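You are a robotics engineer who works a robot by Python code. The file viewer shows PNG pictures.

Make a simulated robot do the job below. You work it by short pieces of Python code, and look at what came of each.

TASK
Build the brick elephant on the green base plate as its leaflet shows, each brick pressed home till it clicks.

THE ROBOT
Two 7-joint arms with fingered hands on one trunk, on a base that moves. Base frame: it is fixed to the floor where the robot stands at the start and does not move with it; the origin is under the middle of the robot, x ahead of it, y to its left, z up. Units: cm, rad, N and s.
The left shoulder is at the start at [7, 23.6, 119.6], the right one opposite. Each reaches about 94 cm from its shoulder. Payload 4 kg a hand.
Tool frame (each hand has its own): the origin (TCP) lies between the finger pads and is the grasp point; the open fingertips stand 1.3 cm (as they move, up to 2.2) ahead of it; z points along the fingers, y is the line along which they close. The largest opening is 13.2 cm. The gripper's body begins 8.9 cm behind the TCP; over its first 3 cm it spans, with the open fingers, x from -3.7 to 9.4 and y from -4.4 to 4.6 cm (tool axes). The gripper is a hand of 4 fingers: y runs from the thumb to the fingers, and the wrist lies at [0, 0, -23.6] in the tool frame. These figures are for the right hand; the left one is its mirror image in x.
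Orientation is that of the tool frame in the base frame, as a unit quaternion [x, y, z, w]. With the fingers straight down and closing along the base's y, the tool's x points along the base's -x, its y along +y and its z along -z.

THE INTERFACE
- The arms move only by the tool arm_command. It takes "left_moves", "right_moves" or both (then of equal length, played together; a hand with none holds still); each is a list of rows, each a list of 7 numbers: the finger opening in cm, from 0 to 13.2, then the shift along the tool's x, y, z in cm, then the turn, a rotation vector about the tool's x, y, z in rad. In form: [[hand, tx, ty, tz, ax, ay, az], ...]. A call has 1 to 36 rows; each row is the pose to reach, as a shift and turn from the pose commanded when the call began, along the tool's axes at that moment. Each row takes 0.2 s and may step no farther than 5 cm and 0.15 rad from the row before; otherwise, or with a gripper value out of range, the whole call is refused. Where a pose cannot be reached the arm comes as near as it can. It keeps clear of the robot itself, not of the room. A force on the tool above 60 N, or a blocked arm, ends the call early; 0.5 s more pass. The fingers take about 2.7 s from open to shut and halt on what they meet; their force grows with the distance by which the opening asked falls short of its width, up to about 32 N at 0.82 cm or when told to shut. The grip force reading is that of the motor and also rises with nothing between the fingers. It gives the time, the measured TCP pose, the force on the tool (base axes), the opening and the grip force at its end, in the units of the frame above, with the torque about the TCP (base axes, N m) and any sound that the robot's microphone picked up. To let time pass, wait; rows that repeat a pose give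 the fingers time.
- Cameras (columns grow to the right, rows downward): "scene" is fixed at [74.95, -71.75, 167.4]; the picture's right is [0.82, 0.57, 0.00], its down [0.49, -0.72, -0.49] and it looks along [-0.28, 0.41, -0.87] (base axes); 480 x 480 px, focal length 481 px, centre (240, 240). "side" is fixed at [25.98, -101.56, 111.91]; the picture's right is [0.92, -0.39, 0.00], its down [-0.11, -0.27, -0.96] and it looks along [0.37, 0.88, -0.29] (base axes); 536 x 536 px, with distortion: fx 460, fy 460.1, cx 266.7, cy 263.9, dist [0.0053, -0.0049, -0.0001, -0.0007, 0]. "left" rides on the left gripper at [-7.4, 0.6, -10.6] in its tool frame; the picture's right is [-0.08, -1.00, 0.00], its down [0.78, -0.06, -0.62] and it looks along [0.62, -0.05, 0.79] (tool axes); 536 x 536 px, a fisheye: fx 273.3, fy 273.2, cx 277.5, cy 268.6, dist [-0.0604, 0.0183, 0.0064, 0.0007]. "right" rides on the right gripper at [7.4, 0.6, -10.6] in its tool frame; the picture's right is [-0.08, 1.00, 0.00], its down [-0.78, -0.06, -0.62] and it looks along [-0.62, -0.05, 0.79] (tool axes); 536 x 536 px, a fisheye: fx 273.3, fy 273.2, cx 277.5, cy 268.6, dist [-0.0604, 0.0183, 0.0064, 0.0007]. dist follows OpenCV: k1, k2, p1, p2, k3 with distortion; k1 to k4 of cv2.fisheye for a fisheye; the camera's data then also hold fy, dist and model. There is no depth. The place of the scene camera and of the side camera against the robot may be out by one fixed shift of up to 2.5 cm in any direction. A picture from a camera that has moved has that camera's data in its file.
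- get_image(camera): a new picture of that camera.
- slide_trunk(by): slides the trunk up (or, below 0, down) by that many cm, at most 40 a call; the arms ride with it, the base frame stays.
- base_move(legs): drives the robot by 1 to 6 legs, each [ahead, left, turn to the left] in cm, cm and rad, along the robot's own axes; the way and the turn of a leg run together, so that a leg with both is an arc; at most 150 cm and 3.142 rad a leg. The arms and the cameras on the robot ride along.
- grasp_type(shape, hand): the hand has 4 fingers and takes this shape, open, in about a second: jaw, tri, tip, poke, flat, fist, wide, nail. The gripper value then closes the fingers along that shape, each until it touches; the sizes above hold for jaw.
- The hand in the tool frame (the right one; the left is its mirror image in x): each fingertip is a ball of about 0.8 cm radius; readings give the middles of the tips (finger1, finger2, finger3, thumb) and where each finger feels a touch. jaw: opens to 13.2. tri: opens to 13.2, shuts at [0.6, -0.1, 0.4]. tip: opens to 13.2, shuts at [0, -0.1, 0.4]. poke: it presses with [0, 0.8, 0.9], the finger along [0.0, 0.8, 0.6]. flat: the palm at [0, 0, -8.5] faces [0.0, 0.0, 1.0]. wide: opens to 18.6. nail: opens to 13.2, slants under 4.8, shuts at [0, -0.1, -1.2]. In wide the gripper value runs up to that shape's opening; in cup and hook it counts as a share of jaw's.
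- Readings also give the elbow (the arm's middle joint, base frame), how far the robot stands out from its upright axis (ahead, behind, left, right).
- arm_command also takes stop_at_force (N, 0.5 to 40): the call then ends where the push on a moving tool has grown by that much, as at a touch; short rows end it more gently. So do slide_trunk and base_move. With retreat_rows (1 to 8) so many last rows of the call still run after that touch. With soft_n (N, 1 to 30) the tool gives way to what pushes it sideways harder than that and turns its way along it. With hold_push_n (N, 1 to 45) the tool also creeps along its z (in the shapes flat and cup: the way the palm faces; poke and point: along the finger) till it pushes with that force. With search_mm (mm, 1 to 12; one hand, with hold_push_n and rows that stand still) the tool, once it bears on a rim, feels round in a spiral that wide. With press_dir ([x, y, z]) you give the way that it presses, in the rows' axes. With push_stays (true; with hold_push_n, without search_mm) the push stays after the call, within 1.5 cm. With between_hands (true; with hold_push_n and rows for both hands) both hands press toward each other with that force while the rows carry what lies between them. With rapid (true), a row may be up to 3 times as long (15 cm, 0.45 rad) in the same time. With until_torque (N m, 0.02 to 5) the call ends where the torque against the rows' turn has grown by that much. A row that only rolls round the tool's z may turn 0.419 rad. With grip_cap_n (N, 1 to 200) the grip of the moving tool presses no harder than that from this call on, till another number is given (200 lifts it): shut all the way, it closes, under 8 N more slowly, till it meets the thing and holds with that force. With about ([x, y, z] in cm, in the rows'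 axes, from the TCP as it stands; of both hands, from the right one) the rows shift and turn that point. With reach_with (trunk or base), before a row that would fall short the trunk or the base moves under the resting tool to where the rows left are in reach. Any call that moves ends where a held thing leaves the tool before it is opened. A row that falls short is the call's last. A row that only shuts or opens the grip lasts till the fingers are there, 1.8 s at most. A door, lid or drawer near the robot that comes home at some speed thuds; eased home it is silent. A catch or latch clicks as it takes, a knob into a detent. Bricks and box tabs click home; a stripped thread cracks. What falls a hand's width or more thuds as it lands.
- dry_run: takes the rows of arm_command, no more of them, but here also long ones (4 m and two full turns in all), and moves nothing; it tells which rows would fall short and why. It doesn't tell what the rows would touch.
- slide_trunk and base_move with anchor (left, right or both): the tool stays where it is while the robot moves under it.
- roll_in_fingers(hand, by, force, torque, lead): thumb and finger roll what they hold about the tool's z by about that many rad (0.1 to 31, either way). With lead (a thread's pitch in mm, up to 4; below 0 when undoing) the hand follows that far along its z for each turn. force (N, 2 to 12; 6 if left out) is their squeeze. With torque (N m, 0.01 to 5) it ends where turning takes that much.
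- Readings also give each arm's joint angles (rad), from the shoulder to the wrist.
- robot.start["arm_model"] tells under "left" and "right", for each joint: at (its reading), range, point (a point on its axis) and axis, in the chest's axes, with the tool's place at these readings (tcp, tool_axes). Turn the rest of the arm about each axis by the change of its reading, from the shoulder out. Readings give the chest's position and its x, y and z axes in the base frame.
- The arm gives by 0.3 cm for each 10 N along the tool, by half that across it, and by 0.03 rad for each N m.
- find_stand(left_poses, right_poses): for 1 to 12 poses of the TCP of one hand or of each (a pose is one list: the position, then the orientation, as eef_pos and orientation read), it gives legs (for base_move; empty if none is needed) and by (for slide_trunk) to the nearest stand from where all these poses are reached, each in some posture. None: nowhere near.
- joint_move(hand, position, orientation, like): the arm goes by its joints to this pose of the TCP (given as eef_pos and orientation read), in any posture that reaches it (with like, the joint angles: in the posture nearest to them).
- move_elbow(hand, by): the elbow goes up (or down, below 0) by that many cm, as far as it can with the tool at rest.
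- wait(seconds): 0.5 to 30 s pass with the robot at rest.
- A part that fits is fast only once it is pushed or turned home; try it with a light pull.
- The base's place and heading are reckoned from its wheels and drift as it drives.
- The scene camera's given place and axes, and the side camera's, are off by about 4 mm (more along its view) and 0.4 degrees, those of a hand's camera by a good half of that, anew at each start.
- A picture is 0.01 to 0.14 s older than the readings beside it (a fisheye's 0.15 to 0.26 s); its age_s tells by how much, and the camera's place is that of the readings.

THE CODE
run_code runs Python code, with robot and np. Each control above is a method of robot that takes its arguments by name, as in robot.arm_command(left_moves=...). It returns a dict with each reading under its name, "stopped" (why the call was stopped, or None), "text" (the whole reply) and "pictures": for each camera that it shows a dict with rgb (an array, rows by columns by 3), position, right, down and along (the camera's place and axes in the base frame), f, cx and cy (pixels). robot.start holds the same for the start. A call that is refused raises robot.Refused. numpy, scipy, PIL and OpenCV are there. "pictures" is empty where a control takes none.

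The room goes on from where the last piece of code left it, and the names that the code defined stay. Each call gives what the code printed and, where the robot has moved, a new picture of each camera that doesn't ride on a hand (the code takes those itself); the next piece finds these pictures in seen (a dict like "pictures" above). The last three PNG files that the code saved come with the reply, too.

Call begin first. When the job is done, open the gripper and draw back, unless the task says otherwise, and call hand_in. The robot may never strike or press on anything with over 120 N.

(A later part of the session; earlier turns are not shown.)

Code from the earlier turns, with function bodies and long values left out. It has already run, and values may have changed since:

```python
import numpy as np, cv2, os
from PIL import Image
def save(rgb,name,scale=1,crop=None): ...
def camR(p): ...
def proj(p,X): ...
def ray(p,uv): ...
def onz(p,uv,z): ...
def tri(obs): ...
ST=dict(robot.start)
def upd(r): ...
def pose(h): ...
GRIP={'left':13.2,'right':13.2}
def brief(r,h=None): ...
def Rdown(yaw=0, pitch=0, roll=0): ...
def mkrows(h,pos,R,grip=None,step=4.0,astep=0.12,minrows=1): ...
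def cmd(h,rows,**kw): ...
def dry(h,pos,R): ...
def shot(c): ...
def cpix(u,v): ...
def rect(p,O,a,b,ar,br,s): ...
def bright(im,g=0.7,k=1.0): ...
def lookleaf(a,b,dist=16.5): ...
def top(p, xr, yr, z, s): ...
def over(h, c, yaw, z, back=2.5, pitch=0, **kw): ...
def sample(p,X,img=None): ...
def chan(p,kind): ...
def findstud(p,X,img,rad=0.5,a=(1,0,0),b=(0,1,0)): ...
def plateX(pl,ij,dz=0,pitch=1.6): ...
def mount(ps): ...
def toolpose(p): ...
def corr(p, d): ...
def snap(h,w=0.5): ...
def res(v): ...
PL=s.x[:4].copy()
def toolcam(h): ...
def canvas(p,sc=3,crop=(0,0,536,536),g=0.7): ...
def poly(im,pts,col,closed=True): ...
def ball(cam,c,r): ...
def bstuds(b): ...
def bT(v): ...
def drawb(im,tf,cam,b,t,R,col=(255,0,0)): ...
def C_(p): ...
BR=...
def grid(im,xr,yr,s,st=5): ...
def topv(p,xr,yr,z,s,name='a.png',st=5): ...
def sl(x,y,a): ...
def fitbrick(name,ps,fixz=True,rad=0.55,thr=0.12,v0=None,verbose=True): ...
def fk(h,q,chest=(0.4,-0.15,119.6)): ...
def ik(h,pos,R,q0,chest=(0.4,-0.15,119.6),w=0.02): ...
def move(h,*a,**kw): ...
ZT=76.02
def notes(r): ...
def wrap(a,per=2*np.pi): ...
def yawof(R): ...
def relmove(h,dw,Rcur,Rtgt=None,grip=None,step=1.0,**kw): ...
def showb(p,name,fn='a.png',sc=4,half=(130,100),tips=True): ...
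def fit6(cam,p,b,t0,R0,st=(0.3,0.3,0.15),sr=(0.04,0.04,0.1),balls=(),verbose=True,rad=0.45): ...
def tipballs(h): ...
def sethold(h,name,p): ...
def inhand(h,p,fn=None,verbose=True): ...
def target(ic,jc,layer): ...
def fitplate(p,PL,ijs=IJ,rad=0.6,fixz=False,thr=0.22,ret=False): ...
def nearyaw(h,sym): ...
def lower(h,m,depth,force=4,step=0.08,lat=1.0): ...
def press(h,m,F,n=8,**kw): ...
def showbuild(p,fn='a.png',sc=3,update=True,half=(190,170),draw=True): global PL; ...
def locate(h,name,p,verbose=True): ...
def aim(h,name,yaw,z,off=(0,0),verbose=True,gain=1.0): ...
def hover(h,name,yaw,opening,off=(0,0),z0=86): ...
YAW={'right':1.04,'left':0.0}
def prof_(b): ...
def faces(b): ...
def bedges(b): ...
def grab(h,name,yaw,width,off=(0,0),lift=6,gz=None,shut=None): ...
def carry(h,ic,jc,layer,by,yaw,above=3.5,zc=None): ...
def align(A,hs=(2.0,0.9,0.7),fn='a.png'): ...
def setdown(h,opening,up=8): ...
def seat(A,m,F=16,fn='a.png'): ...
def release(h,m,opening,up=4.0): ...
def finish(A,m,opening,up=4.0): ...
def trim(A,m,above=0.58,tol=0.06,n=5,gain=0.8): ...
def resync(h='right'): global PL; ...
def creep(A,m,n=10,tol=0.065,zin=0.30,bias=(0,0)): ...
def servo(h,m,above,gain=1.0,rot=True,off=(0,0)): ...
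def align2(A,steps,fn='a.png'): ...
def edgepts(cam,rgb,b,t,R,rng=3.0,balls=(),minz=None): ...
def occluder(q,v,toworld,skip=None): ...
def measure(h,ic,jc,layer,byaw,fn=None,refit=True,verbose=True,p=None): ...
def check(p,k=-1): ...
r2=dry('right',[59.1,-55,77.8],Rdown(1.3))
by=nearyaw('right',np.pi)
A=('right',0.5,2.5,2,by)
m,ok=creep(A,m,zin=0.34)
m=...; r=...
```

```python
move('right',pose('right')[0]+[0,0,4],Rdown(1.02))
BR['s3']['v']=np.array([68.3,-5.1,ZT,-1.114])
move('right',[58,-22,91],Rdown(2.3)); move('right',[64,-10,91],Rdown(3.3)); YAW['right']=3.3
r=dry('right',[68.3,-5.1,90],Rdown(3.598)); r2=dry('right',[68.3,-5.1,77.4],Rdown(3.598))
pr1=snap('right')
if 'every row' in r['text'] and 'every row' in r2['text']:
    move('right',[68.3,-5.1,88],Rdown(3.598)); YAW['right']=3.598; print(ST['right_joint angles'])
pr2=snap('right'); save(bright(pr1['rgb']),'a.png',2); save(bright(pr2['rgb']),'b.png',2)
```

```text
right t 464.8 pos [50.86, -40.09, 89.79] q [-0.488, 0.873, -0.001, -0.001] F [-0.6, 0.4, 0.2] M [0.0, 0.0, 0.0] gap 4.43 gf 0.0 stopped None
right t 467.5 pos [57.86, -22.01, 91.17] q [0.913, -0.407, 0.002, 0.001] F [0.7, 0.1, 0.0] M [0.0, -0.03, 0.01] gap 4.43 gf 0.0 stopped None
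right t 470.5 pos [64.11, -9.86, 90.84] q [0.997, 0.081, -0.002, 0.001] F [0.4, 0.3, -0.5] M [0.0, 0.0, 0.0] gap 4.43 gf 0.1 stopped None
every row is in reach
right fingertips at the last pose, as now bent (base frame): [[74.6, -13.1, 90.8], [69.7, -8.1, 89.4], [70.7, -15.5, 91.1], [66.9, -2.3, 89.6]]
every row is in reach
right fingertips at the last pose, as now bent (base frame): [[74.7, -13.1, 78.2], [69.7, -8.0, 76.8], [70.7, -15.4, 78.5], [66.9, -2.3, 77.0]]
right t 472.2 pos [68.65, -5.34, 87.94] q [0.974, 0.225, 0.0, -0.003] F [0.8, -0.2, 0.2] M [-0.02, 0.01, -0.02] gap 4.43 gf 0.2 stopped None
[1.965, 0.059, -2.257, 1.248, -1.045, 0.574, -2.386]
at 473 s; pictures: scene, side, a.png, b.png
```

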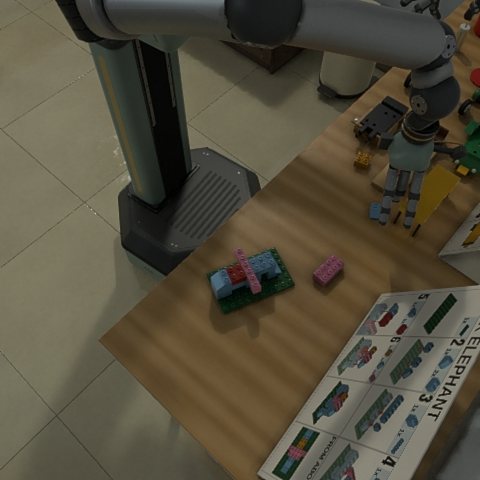

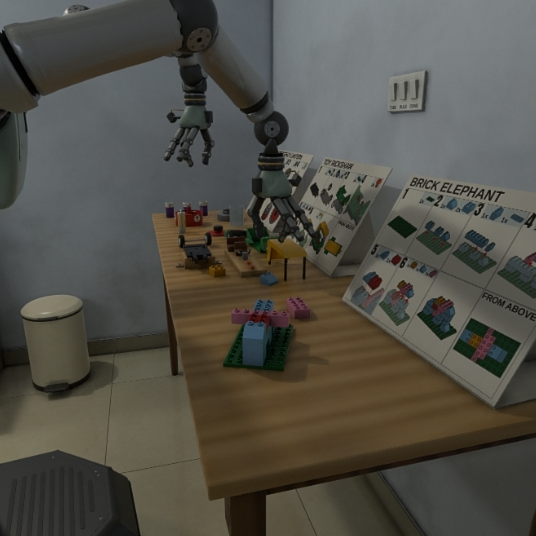

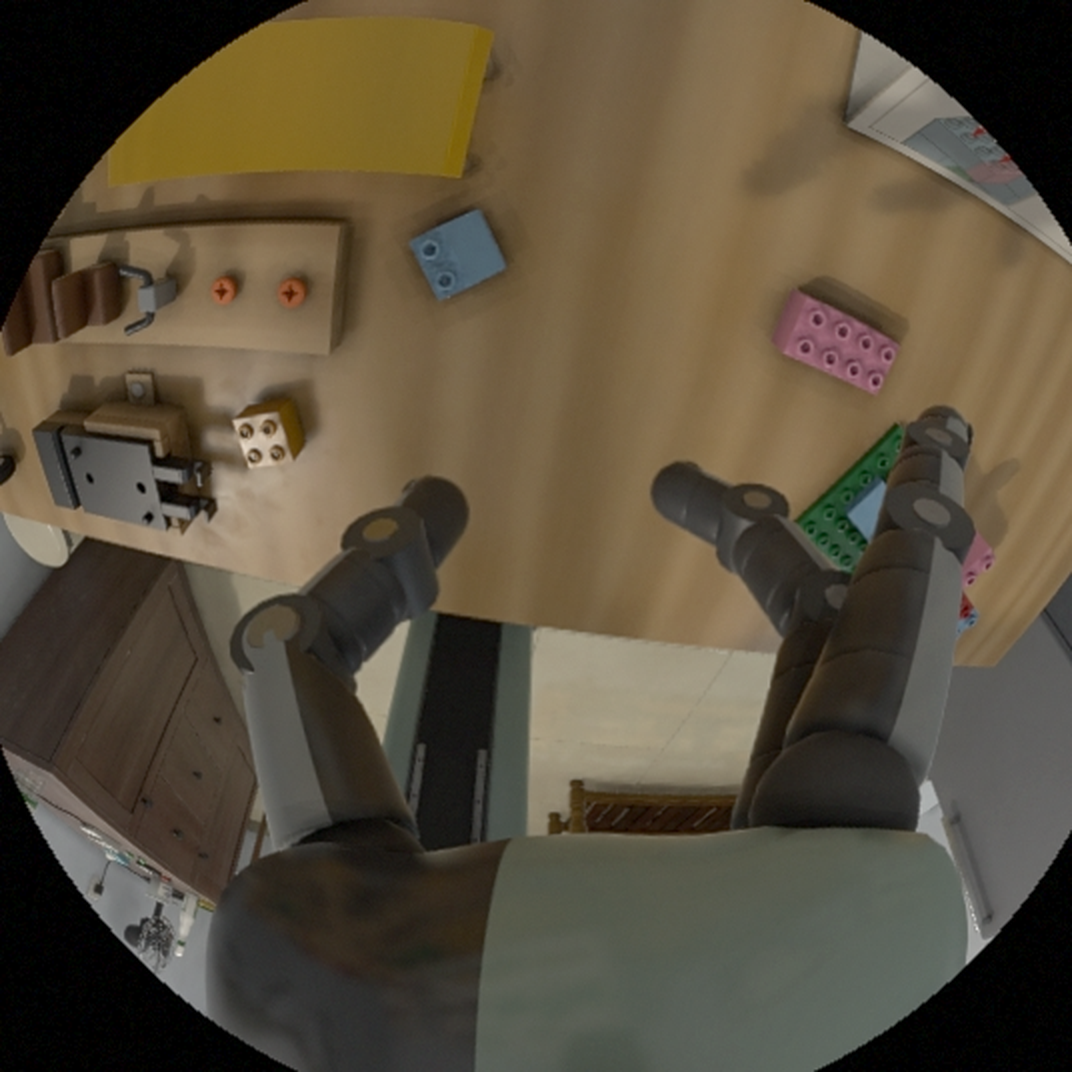

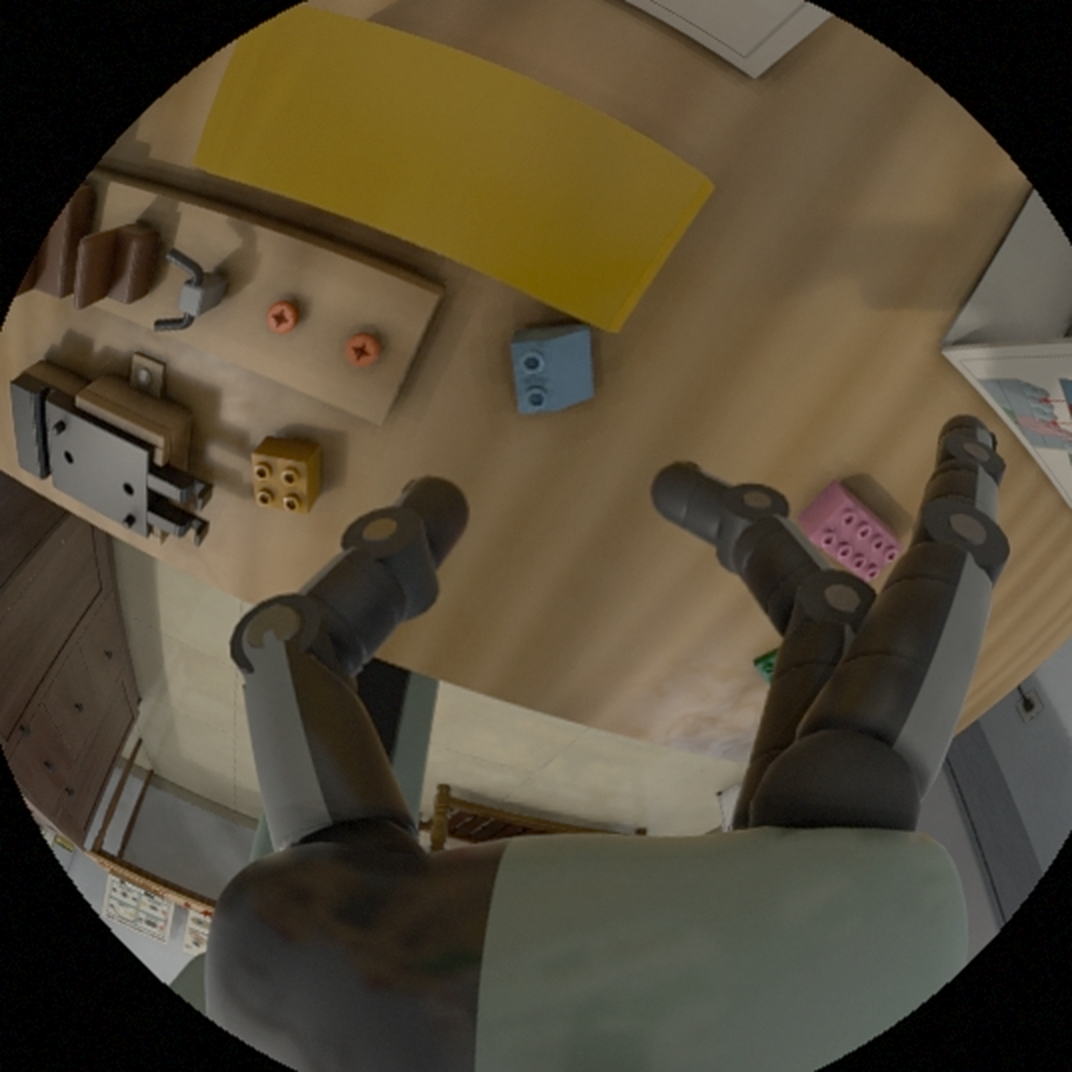

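```python
q1,q2=C_(pr1),C_(pr2)
def h2(u,v): return ((u+0.5)/2-0.5,(v+0.5)/2-0.5)
RF={}
for nm,a,b in [('roof near',(461,178),(617,332)),('roof far',(494,31),(714,186)),('roof left',(109,184),(195,165)),('roof top near',(447,177),(606,328)),('board c1',(329,353),(381,422)),('board c2',(343,224),(440,291)),('screw',(292,292),(362,350)),('screw2',(225,290),(283,316)),('fork tip1',(203,470),(203,490)),('fork tip2',(210,508),(202,530))]:
    X,e=tri([(q1,h2(*a)),(q2,h2(*b))]); RF[nm]=X; print(nm,X,e)
BR['s3']['v']=fitbrick('s3',[pr1,pr2]); locate('right','s3',pr1)
BR['yel']['v']=fitbrick('yel',[pr1,pr2],v0=[58.6,5.9,ZT,0.146])
Rt=Rdown(3.598); c=np.array([*BR['s3']['v'][:2],ZT+1.45])
for k,X in RF.items(): print(k,'in tool at grip',Rt.inv().apply(X-c))
```

```text
roof near [71.972 -5.941 81.744] [1.4, 1.6]
roof far [77.815 -6.668 81.85 ] [1.0, 1.1]
roof left [74.069  9.134 82.882] [1.2, 1.5]
roof top near [72.024 -5.5   82.05 ] [1.6, 1.8]
board c1 [63.394  1.285 77.079] [1.1, 1.2]
board c2 [69.949  0.427 76.609] [1.1, 1.3]
screw [66.902  2.746 77.812] [1.0, 1.1]
screw2 [67.369  6.842 77.528] [1.1, 1.3]
fork tip1 [56.715 10.638 77.823] [0.9, 1.0]
fork tip2 [54.348 10.487 78.43 ] [0.9, 1.0]
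s3 [68.468 -5.206 76.02  -1.112] n 4 med 0.33 max 2.45
   s3 [68.256 -5.185 76.02  -1.107] z 76.03 edges 65
yel [58.945  5.685 76.02   0.139] n 7 med 0.21 max 2.6
roof near in tool at grip [ 3.003  2.317 -4.274]
roof far in tool at grip [ 7.928  5.544 -4.38 ]
roof left in tool at grip [ 11.529 -10.292  -5.412]
roof top near in tool at grip [ 3.244  1.943 -4.58 ]
board c1 in tool at grip [-1.512 -7.951  0.391]
board c2 in tool at grip [ 3.994 -4.292  0.861]
screw in tool at grip [ 2.281 -7.716 -0.342]
screw2 in tool at grip [  4.505 -11.187  -0.058]
fork tip1 in tool at grip [ -3.385 -19.29   -0.353]
fork tip2 in tool at grip [ -5.577 -20.198  -0.96 ]
at 473 s; pictures: none, as the robot has not moved
```

```python
def aimf(h,name,yaw,z,off=(0,0)):
    b=BR[name]; p=snap(h); q,t=locate(h,name,p)
    yw=yaw+wrap(b['v'][3]-yaw,np.pi/2); Rt=Rdown(yw); R=bT(b['v'])[1]
    tgt=t+R.apply([off[0],off[1],0])-Rt.apply([0,-0.06,0]); tgt[2]=z
    d=tgt-q['pt']; print('   aim d',d,'dyaw',round(wrap(yw-yawof(q['Rt'])),3))
    assert np.linalg.norm(d[:2])<0.9 and abs(wrap(yw-yawof(q['Rt'])))<0.1
    r=relmove(h,d,q['Rt'],Rt,step=0.5,stop_at_force=3)
    assert not r['stopped']
    return p
p=aimf('right','s3',3.6,ZT+7.5); p=aimf('right','s3',3.6,ZT+4.2); p=aimf('right','s3',3.6,ZT+3.0)
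p=snap('right'); locate('right','s3',p); showb(p,'s3',half=(220,170),sc=2.5); print(ST['right_mean force'])
```

```text
s3 [68.489 -5.222 76.02  -1.113] z 75.99 edges 67
   aim d [-0.386 -0.038 -4.436] dyaw 0.004
   s3 [68.273 -5.08  76.02  -1.114] z 76.01 edges 69
   aim d [ 0.243 -0.014 -3.308] dyaw 0.005
   s3 [68.127 -5.236 76.02  -1.113] z 76.01 edges 53
   aim d [-0.015 -0.021 -1.398] dyaw -0.006
   s3 [68.4   -5.066 76.02  -1.111] z 76.02 edges 41
[0.04, 0.18, 0.14]
at 480 s; pictures: scene, side, a.png
```

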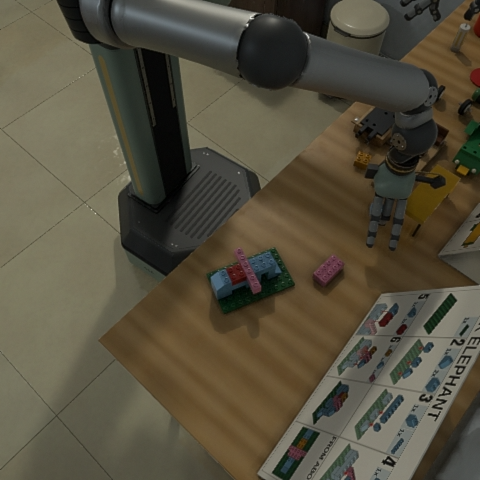

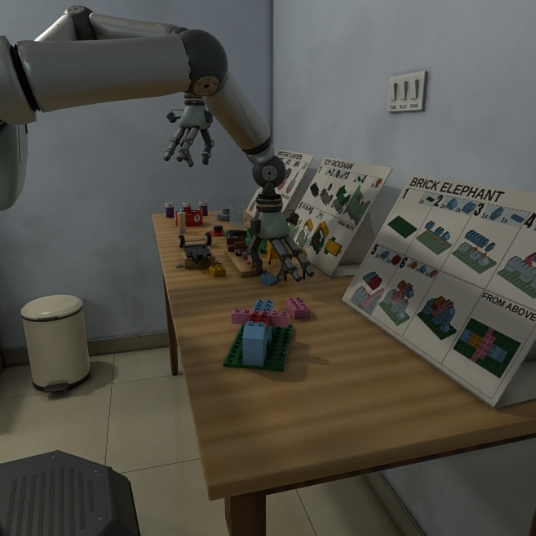

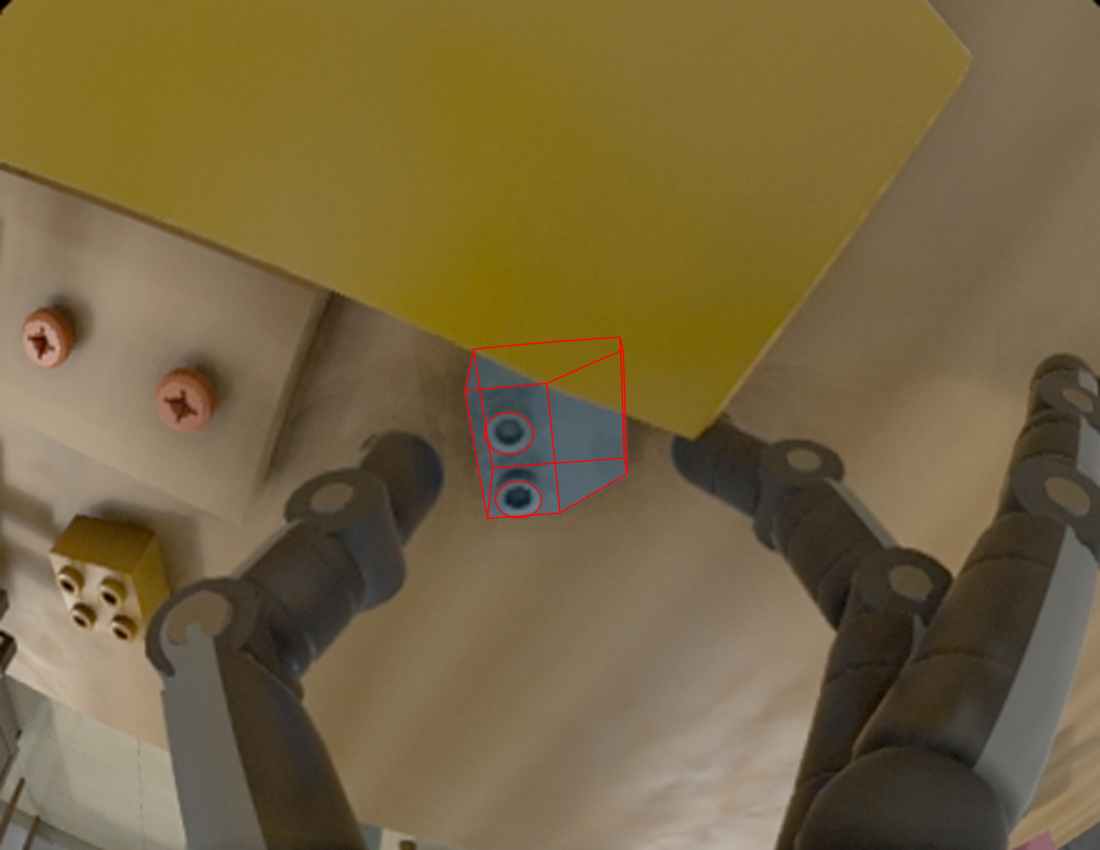

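```python
q=C_(p); Rt=q['Rt']; t=BR['s3']['t']; print(Rt.inv().apply(t-q['pt']))
relmove('right',np.array([0,0,ZT+1.9-q['pt'][2]]),Rt,step=0.4,stop_at_force=3)
r=cmd('right',[[GRIP['right'],0,0,0.07*(k+1),0,0,0] for k in range(14)],stop_at_force=2.0); brief(r,'right'); notes(r)
r=cmd('right',[[GRIP['right'],0,0,-0.08,0,0,0]]); brief(r,'right'); notes(r)
r=cmd('right',[[3.5,0,0,0,0,0,0],[2.0,0,0,0,0,0,0],[2.0,0,0,0,0,0,0]],grip_cap_n=9); brief(r,'right'); notes(r)
p=snap('right'); locate('right','s3',p); showb(p,'s3')
```

```text
[-0.005 -0.071  2.764]
right t 483.6 pos [68.12, -5.36, 77.61] q [0.974, 0.225, 0.002, 0.003] F [0.3, -0.4, 0.8] M [-0.04, 0.01, 0.01] gap 4.46 gf 0.0 stopped stopped in row 11 (right hand): the force on the tool changed by as much as was asked; the commanded pose now lies on the row's line, as far along as the tool got
  >> stopped in row 11 (right hand): the force on the tool changed by as much as was asked; the commanded pose now lies on the row's line, as far along as the tool got
right t 484.2 pos [68.13, -5.36, 77.61] q [0.974, 0.225, 0.002, 0.002] F [1.1, 0.6, 0.3] M [0.01, 0.01, 0.01] gap 4.5 gf 0.0 stopped None
right t 486.4 pos [68.17, -5.4, 77.66] q [0.974, 0.225, 0.002, 0.003] F [-0.1, 0.5, 3.5] M [-0.04, -0.01, 0.01] gap 2.62 gf 8.9 stopped None
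  >> right_touch: [-, [-0.07, 1.41, 0.83], -, [-0.03, -1.41, 0.42]]
   s3 [68.172 -5.496 76.02  -1.074] z 75.99 edges 25
at 487 s; pictures: scene, side, a.png
```

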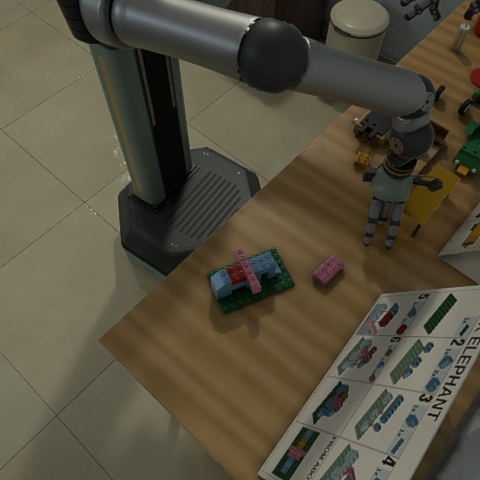

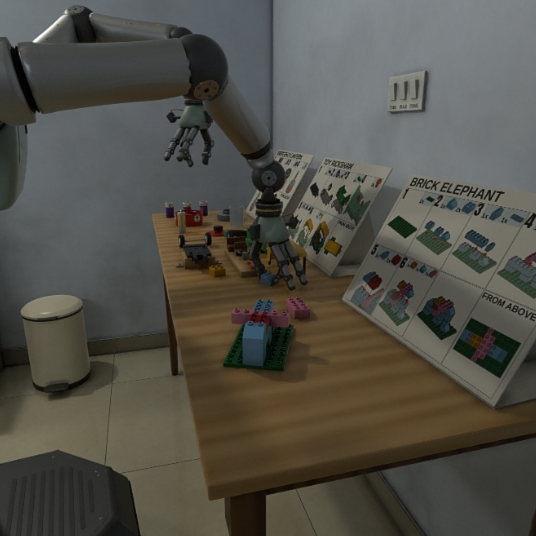

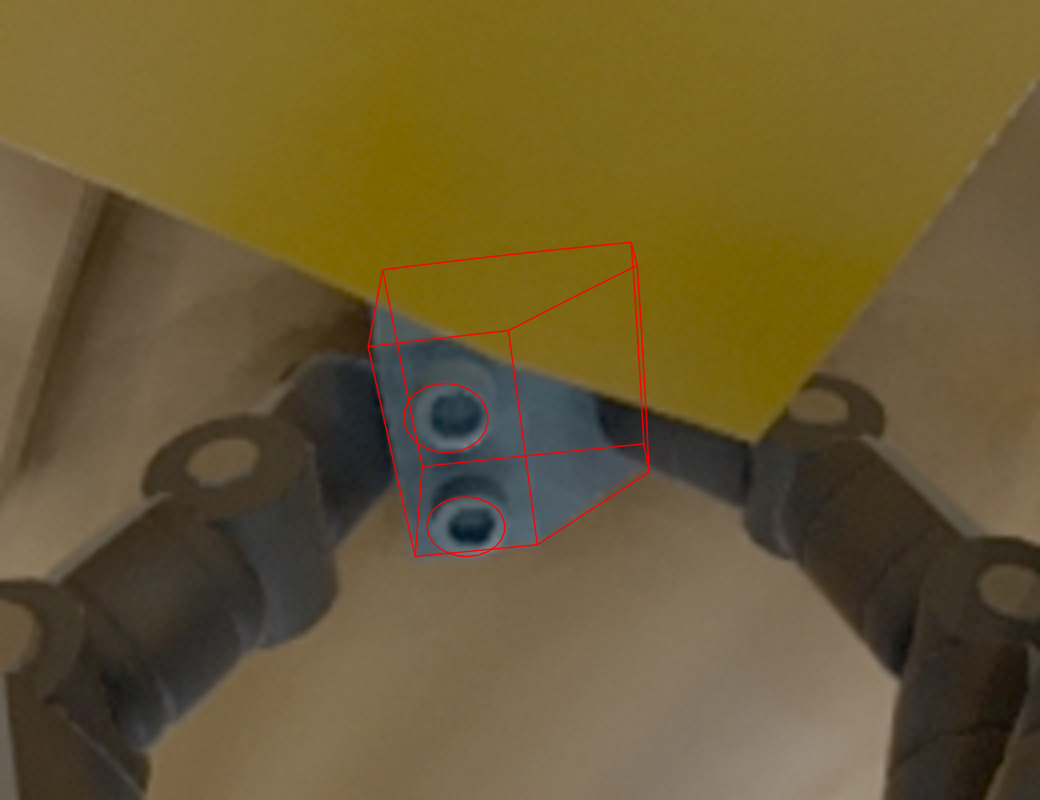

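```python
Rt=Rdown(3.598)
relmove('right',np.array([0,0,0.35]),Rt,step=0.2)
r=relmove('right',np.array([-3.3,-2.3,0]),Rt,step=0.5,stop_at_force=4); brief(r,'right'); notes(r)
p=snap('right'); im,tf=canvas(p,3,(100,90,460,340),0.6); save(im,'a.png'); print(ST['right_mean force'])
```

```text
right t 490.1 pos [64.92, -7.55, 78.03] q [0.974, 0.225, 0.003, 0.002] F [1.7, 1.1, 2.8] M [-0.03, -0.04, 0.01] gap 2.3 gf 9.1 stopped None
  >> right_touch: [-, [-0.19, 1.46, 1.1], -, [0.03, -1.42, 0.39]]
[0.91, 1.17, 2.64]
at 491 s; pictures: scene, side, a.png
```

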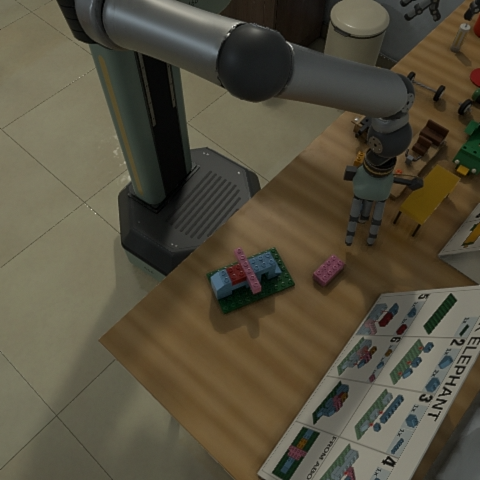

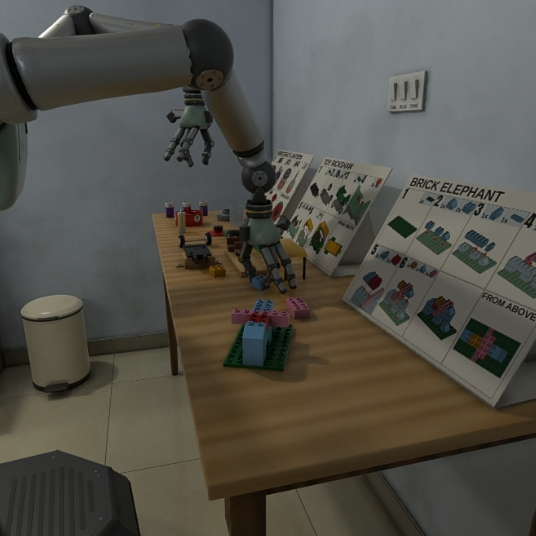

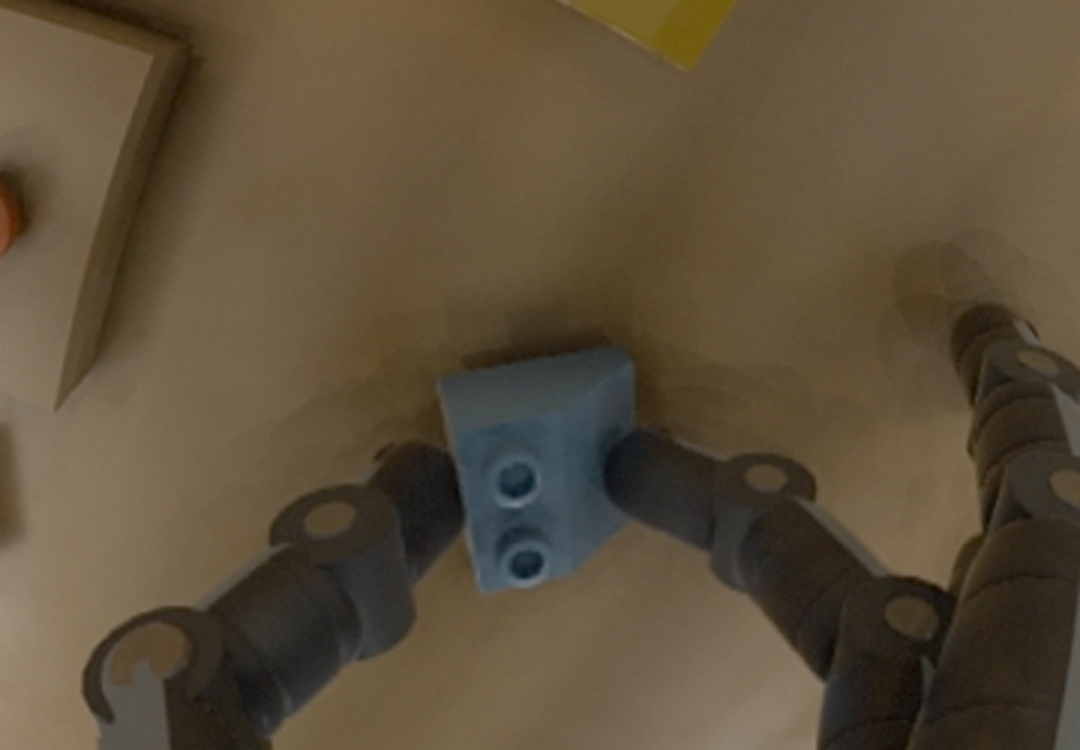

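```python
r=relmove('right',np.array([-7.5,-4.3,0]),Rt,step=0.5,stop_at_force=5); brief(r,'right'); notes(r)
r=cmd('right',[[3.2,0,0,0,0,0,0],[3.9,0,0,0,0,0,0],[4.6,0,0,0,0,0,0]],grip_cap_n=200); brief(r,'right'); notes(r)
relmove('right',np.array([0,0,5]),Rt,step=0.8)
p=snap('right'); c=pose('right')[0]; topv(p,(c[0]-8,c[0]+8),(c[1]-8,c[1]+8),78.39,50,st=1); print(c)
```

```text
right t 494.5 pos [57.39, -11.93, 77.91] q [0.974, 0.225, 0.003, 0.002] F [0.8, 1.3, 2.3] M [-0.01, 0.0, -0.03] gap 2.29 gf 9.4 stopped None
  >> right_touch: [-, [-0.12, 1.5, 1.16], -, [0.01, -1.39, 0.41]]
right t 496.6 pos [57.44, -11.81, 77.82] q [0.974, 0.225, 0.002, 0.002] F [-0.5, 0.3, 0.5] M [0.0, 0.02, -0.01] gap 4.51 gf 0.0 stopped None
[ 57.29 -12.2   82.75]
at 499 s; pictures: scene, side, a.png
```

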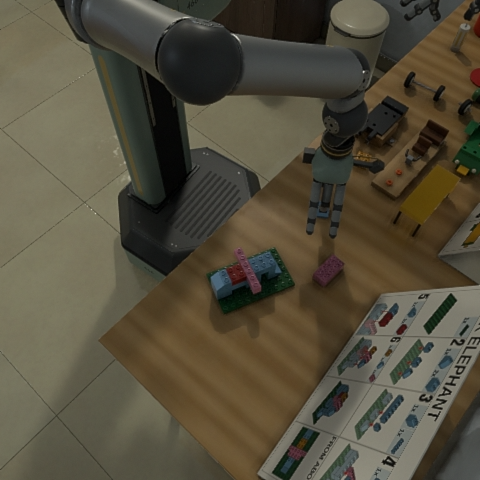

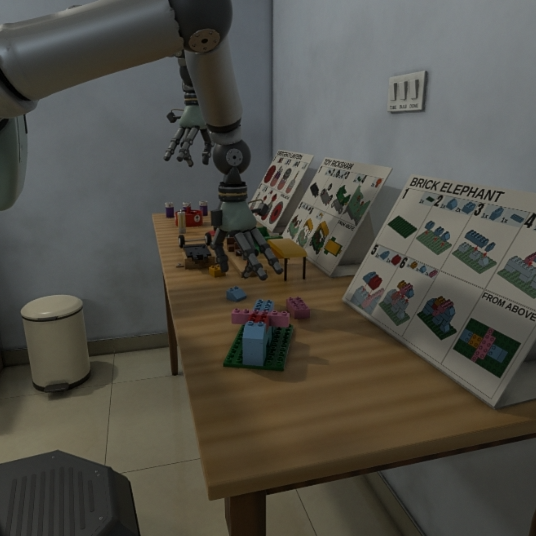

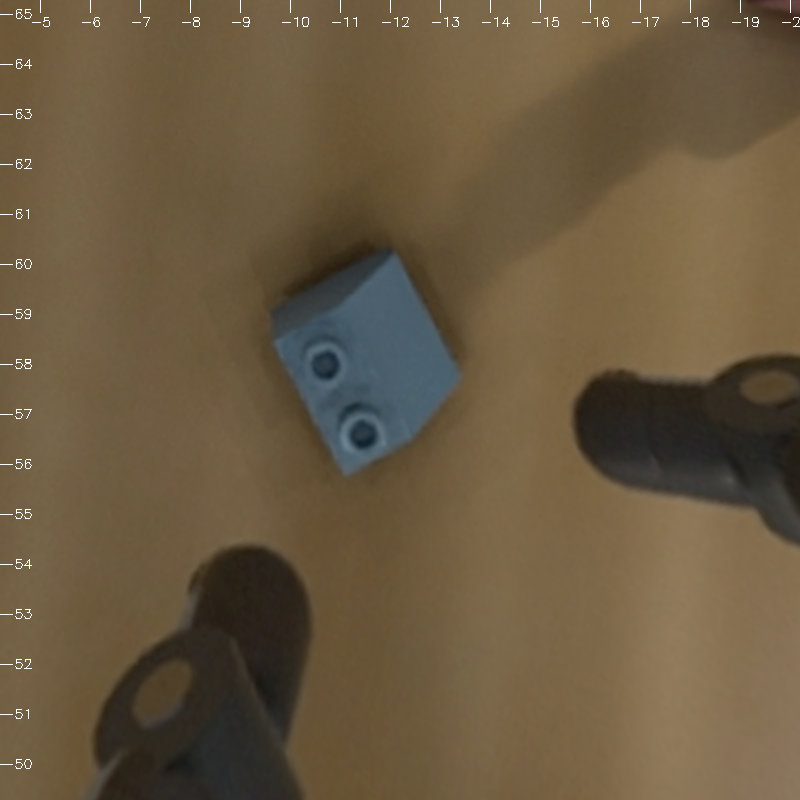

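```python
BR['s3']['v']=np.array(sl(57.31,-11.08,-1.08)); locate('right','s3',p)
hover('right','s3',-1.08,4.5,(-0.3,0),z0=89)
```

```text
s3 [ 57.626 -11.8    76.02   -1.082] z 75.98 edges 71
right t 508.9 pos [57.3, -11.44, 88.89] q [0.515, 0.857, -0.001, -0.001] F [0.5, 0.1, -0.4] M [-0.01, -0.03, -0.02] gap 4.58 gf 0.0 stopped None
[1.953, 0.447, -1.977, 1.819, -1.26, 0.276, 2.428]
   s3 [ 57.497 -11.786  76.02   -1.072] z 75.98 edges 83
   aim d [ 0.155 -0.153 -8.217] dyaw 0.006
   s3 [ 57.617 -11.94   76.02   -1.076] z 76.04 edges 76
   aim d [ 0.011  0.058 -0.839] dyaw 0.001
at 513 s; pictures: scene, side, a.png
```

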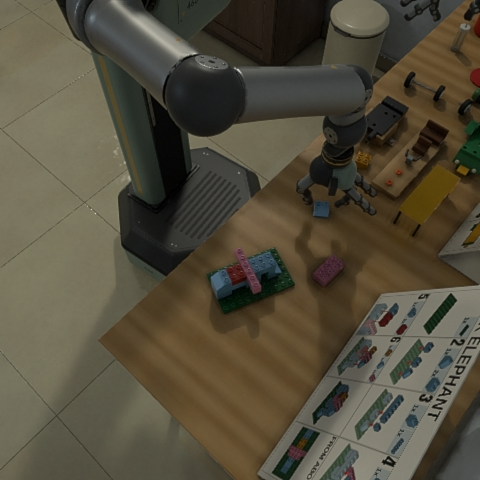

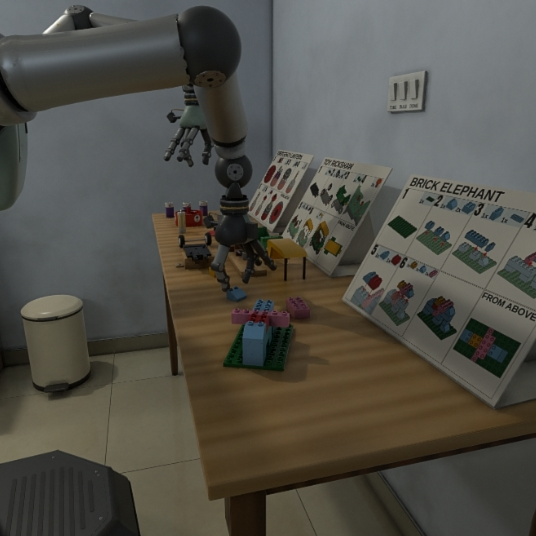

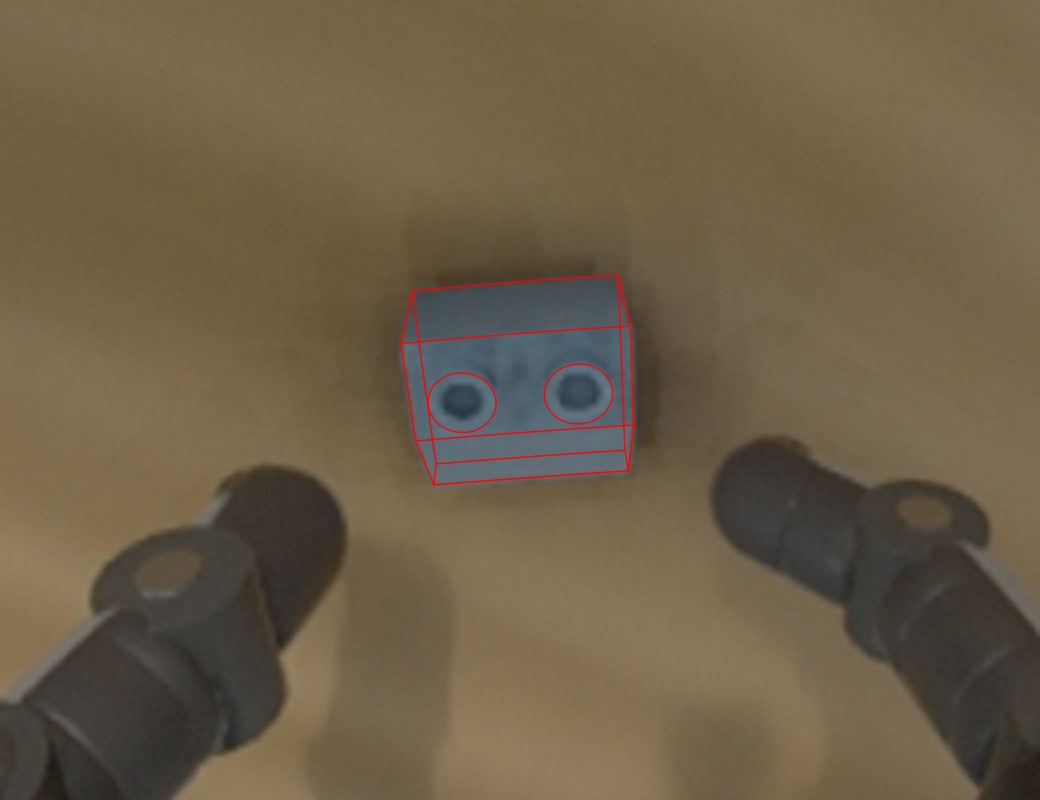

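```python
aim('right','s3',-1.08,ZT+3.5,(-0.3,0))
grab('right','s3',-1.08,3.2,(-0.3,0),lift=10,gz=1.72,shut=1.5)
Image.open('a.png').save('c.png')
carry('right',6.5,2.5,3,0,PL[3])
by=nearyaw('right',np.pi); A=('right',6.5,2.5,3,by); print(by)
assert abs(by)<0.01
m=align2(A,[(2.5,(0,0)),(1.1,(0,0)),(0.75,(0,0))])
```

```text
s3 [ 57.628 -11.794  76.02   -1.078] z 76.01 edges 78
   aim d [-0.044  0.062 -0.509] dyaw -0.0
   s3 [ 57.573 -11.872  76.02   -1.077] z 76.06 edges 81
   aim d [ 0.07  -0.125 -0.793] dyaw 0.001
   s3 [ 57.751 -11.803  76.02   -1.08 ] z 76.0 edges 82
   aim d [-0.056 -0.044 -0.861] dyaw -0.002
  grip point in tool [-0.038 -0.124  1.713] F [-0.08, -0.26, -0.05]
right t 518.7 pos [57.64, -11.62, 77.73] q [0.514, 0.858, 0.001, -0.002] F [0.3, -0.2, -0.1] M [0.03, -0.03, 0.03] gap 2.86 gf 31.9 stopped None
  >> right_touch: [-, [0.0, 1.57, 0.39], -, [0.02, -1.62, 0.31]]
[[2.3, 8.71, -0.02], [-0.04, 2.06, 0.42], [-2.34, 8.47, 0.16], [0.08, -2.18, 0.37]]
right t 521.1 pos [57.54, -11.66, 87.71] q [0.514, 0.858, 0.002, -0.001] F [0.0, 0.1, -0.1] M [0.03, 0.0, 0.03] gap 2.87 gf 32.1 stopped None
  fit6 t [-0.353 -0.063  1.692] drot [ 0.011  0.002 -0.003] studs 2 edges 63 rms 0.6 sd [0.021 0.007 0.032 0.006 0.005 0.006]
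  in hand: up axis in tool [-0.001  0.011 -1.   ] x axis [-1.     0.005  0.001]
right t 527.4 pos [55.25, -32.35, 87.51] q [-0.486, 0.874, 0.002, -0.001] F [0.0, 0.0, -0.1] M [0.0, -0.02, 0.03] gap 2.86 gf 31.4 stopped None
  >> right_touch: [-, [0.01, 1.51, 0.38], -, [-0.04, -1.57, 0.39]]
[2.142, 0.913, -2.279, 1.929, -1.229, 0.237, -0.077]
-0.0
  err(i,j,z) [0.004 0.105 3.417] rot [-0.015 -0.01  -0.009] | plate [ 0.003  0.072 -0.018 -0.   ] 23 0.12 | in hand [-0.359 -0.071  1.7  ] F [-0.09, -0.35, 0.0]
  err(i,j,z) [ 0.11  -0.016  2.445] rot [-0.007 -0.006 -0.001] | plate [ 0.192 -0.136  0.036  0.002] 15 0.11 | in hand [-0.36  -0.074  1.702] F [-0.02, -0.01, -0.33]
  err(i,j,z) [ 0.037 -0.067  1.153] rot [-0.001  0.004 -0.004] | plate [-0.028 -0.091  0.054 -0.   ] 14 0.11 | in hand [-0.363 -0.078  1.707] F [0.09, 0.08, 0.13]
  err(i,j,z) [-0.009 -0.017  0.767] rot [0.001 0.004 0.006] | plate [ 0.054 -0.016  0.114  0.   ] 14 0.1 | in hand [-0.353 -0.08   1.695] F [0.15, 0.21, -0.19]
at 532 s; pictures: scene, side, c.png, a.png
```

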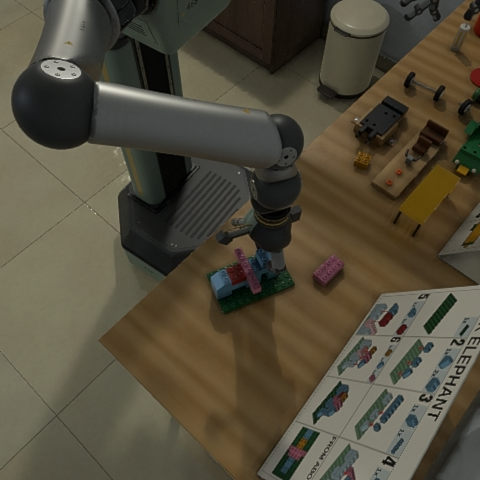

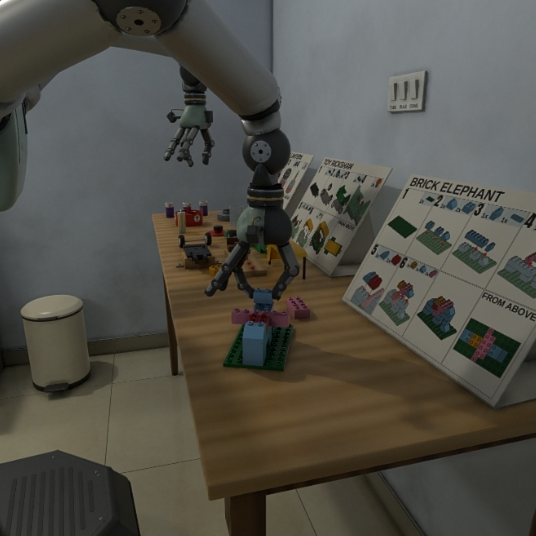

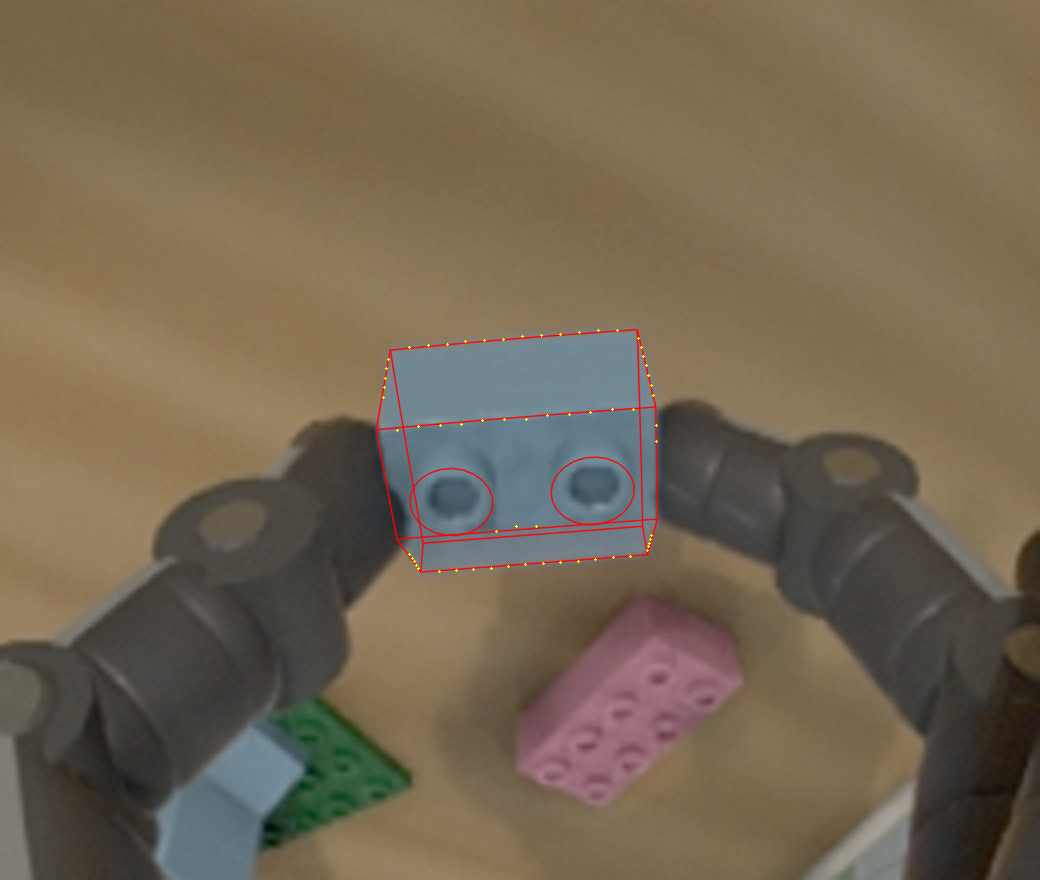

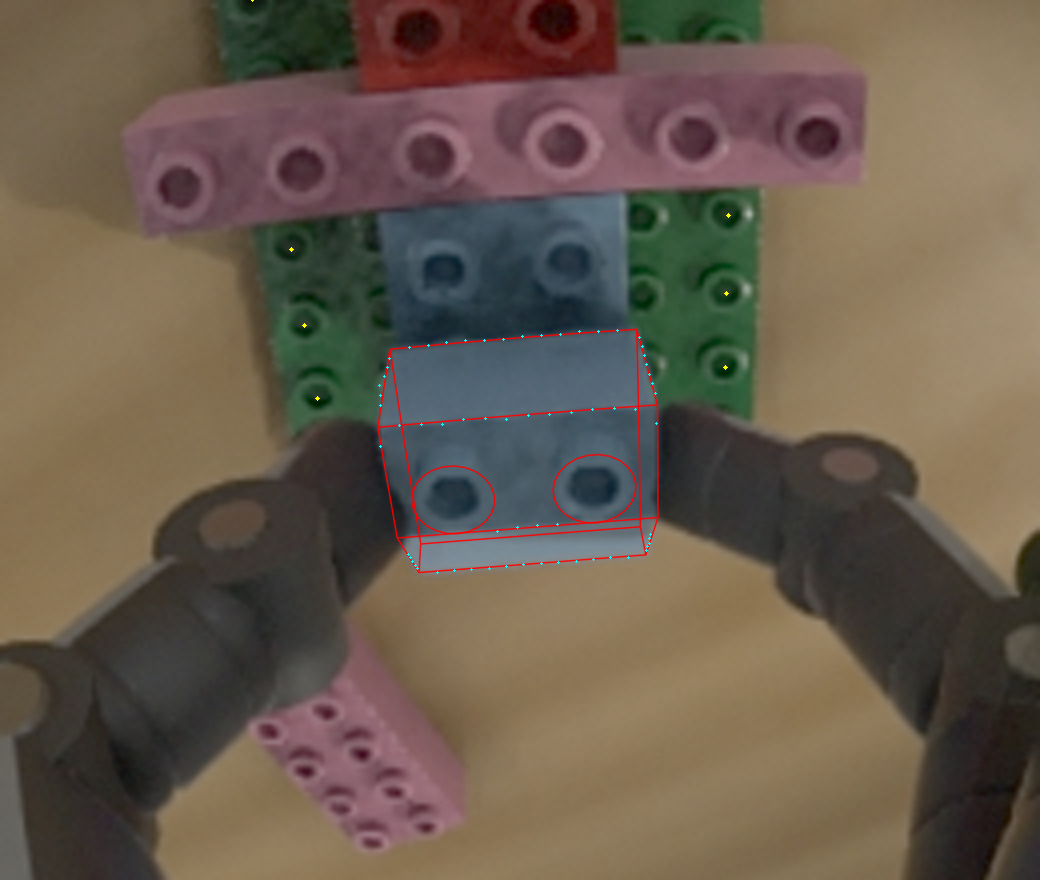

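```python
m,ok=creep(A,m,zin=0.36); print(ok)
if ok:
    r=press('right',m,20); m=measure(*A,fn='a.png')
    if 'click' in str(r.get('heard')): finish(A,m,4.5)
```

```text
err(i,j,z) [-0.065 -0.046  0.568] rot [-0.002  0.003  0.007] | plate [ 0.093 -0.025 -0.005  0.001] 12 0.1 | in hand [-0.361 -0.076  1.703] F [0.05, -0.17, -0.23]
  err(i,j,z) [0.029 0.1   0.465] rot [0.003 0.004 0.009] | plate [-0.034  0.017  0.028  0.002] 12 0.08 | in hand [-0.37  -0.085  1.733] F [0.33, 0.09, -0.26]
  err(i,j,z) [0.058 0.01  0.482] rot [0.005 0.005 0.009] | plate [ 0.008 -0.041  0.075  0.002] 14 0.11 | in hand [-0.362 -0.082  1.721] F [-0.35, 0.2, -0.02]
  err(i,j,z) [ 0.    -0.031  0.366] rot [ 0.004 -0.001  0.004] | plate [ 0.054 -0.009  0.034  0.001] 12 0.08 | in hand [-0.376 -0.084  1.711] F [0.29, -0.39, 1.89]
  err(i,j,z) [ 0.006 -0.03   0.334] rot [ 0.002 -0.007  0.004] | plate [ 0.051 -0.001  0.044  0.002] 12 0.08 | in hand [-0.387 -0.09   1.697] F [1.0, -0.67, 3.53]
True
right t 538.5 pos [55.6, -32.33, 83.99] q [-0.492, 0.87, 0.006, -0.009] F [0.7, -4.0, 20.0] M [0.0, -0.01, -0.02] gap 3.03 gf 31.9 stopped None
  >> right_touch: [-, [0.03, 1.47, 0.26], -, [-0.03, -1.56, 0.19]]
  >> heard: click
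  mean F [0.66, -2.31, 14.76]
  err(i,j,z) [ 0.043 -0.029 -0.026] rot [-0.002 -0.009  0.   ] | plate [-0.112 -0.135  0.053  0.003] 11 0.13 | in hand [-0.403 -0.06   1.581] F [0.14, -2.85, 20.21]
  eased F [1.8, 0.5, 7.4]
  eased F [0.6, 0.3, 4.7]
  eased F [2.1, 0.2, 4.5]
  eased F [-0.1, 2.5, 3.1]
  open F [1.2, -0.3, -0.3] 4.62
right t 544.4 pos [55.37, -32.4, 87.93] q [-0.492, 0.87, 0.008, -0.012] F [0.2, 0.2, -0.3] M [-0.02, 0.03, 0.0] gap 4.62 gf 0.1 stopped None
  plate [ 53.753 -34.749  76.996   1.025] [-0.19   0.071  0.004  0.004] 15 0.11
  check s3 [-0.003 -0.008  0.031] [-0.004 -0.012  0.004]
at 545 s; pictures: scene, side, a.png, b.png
```

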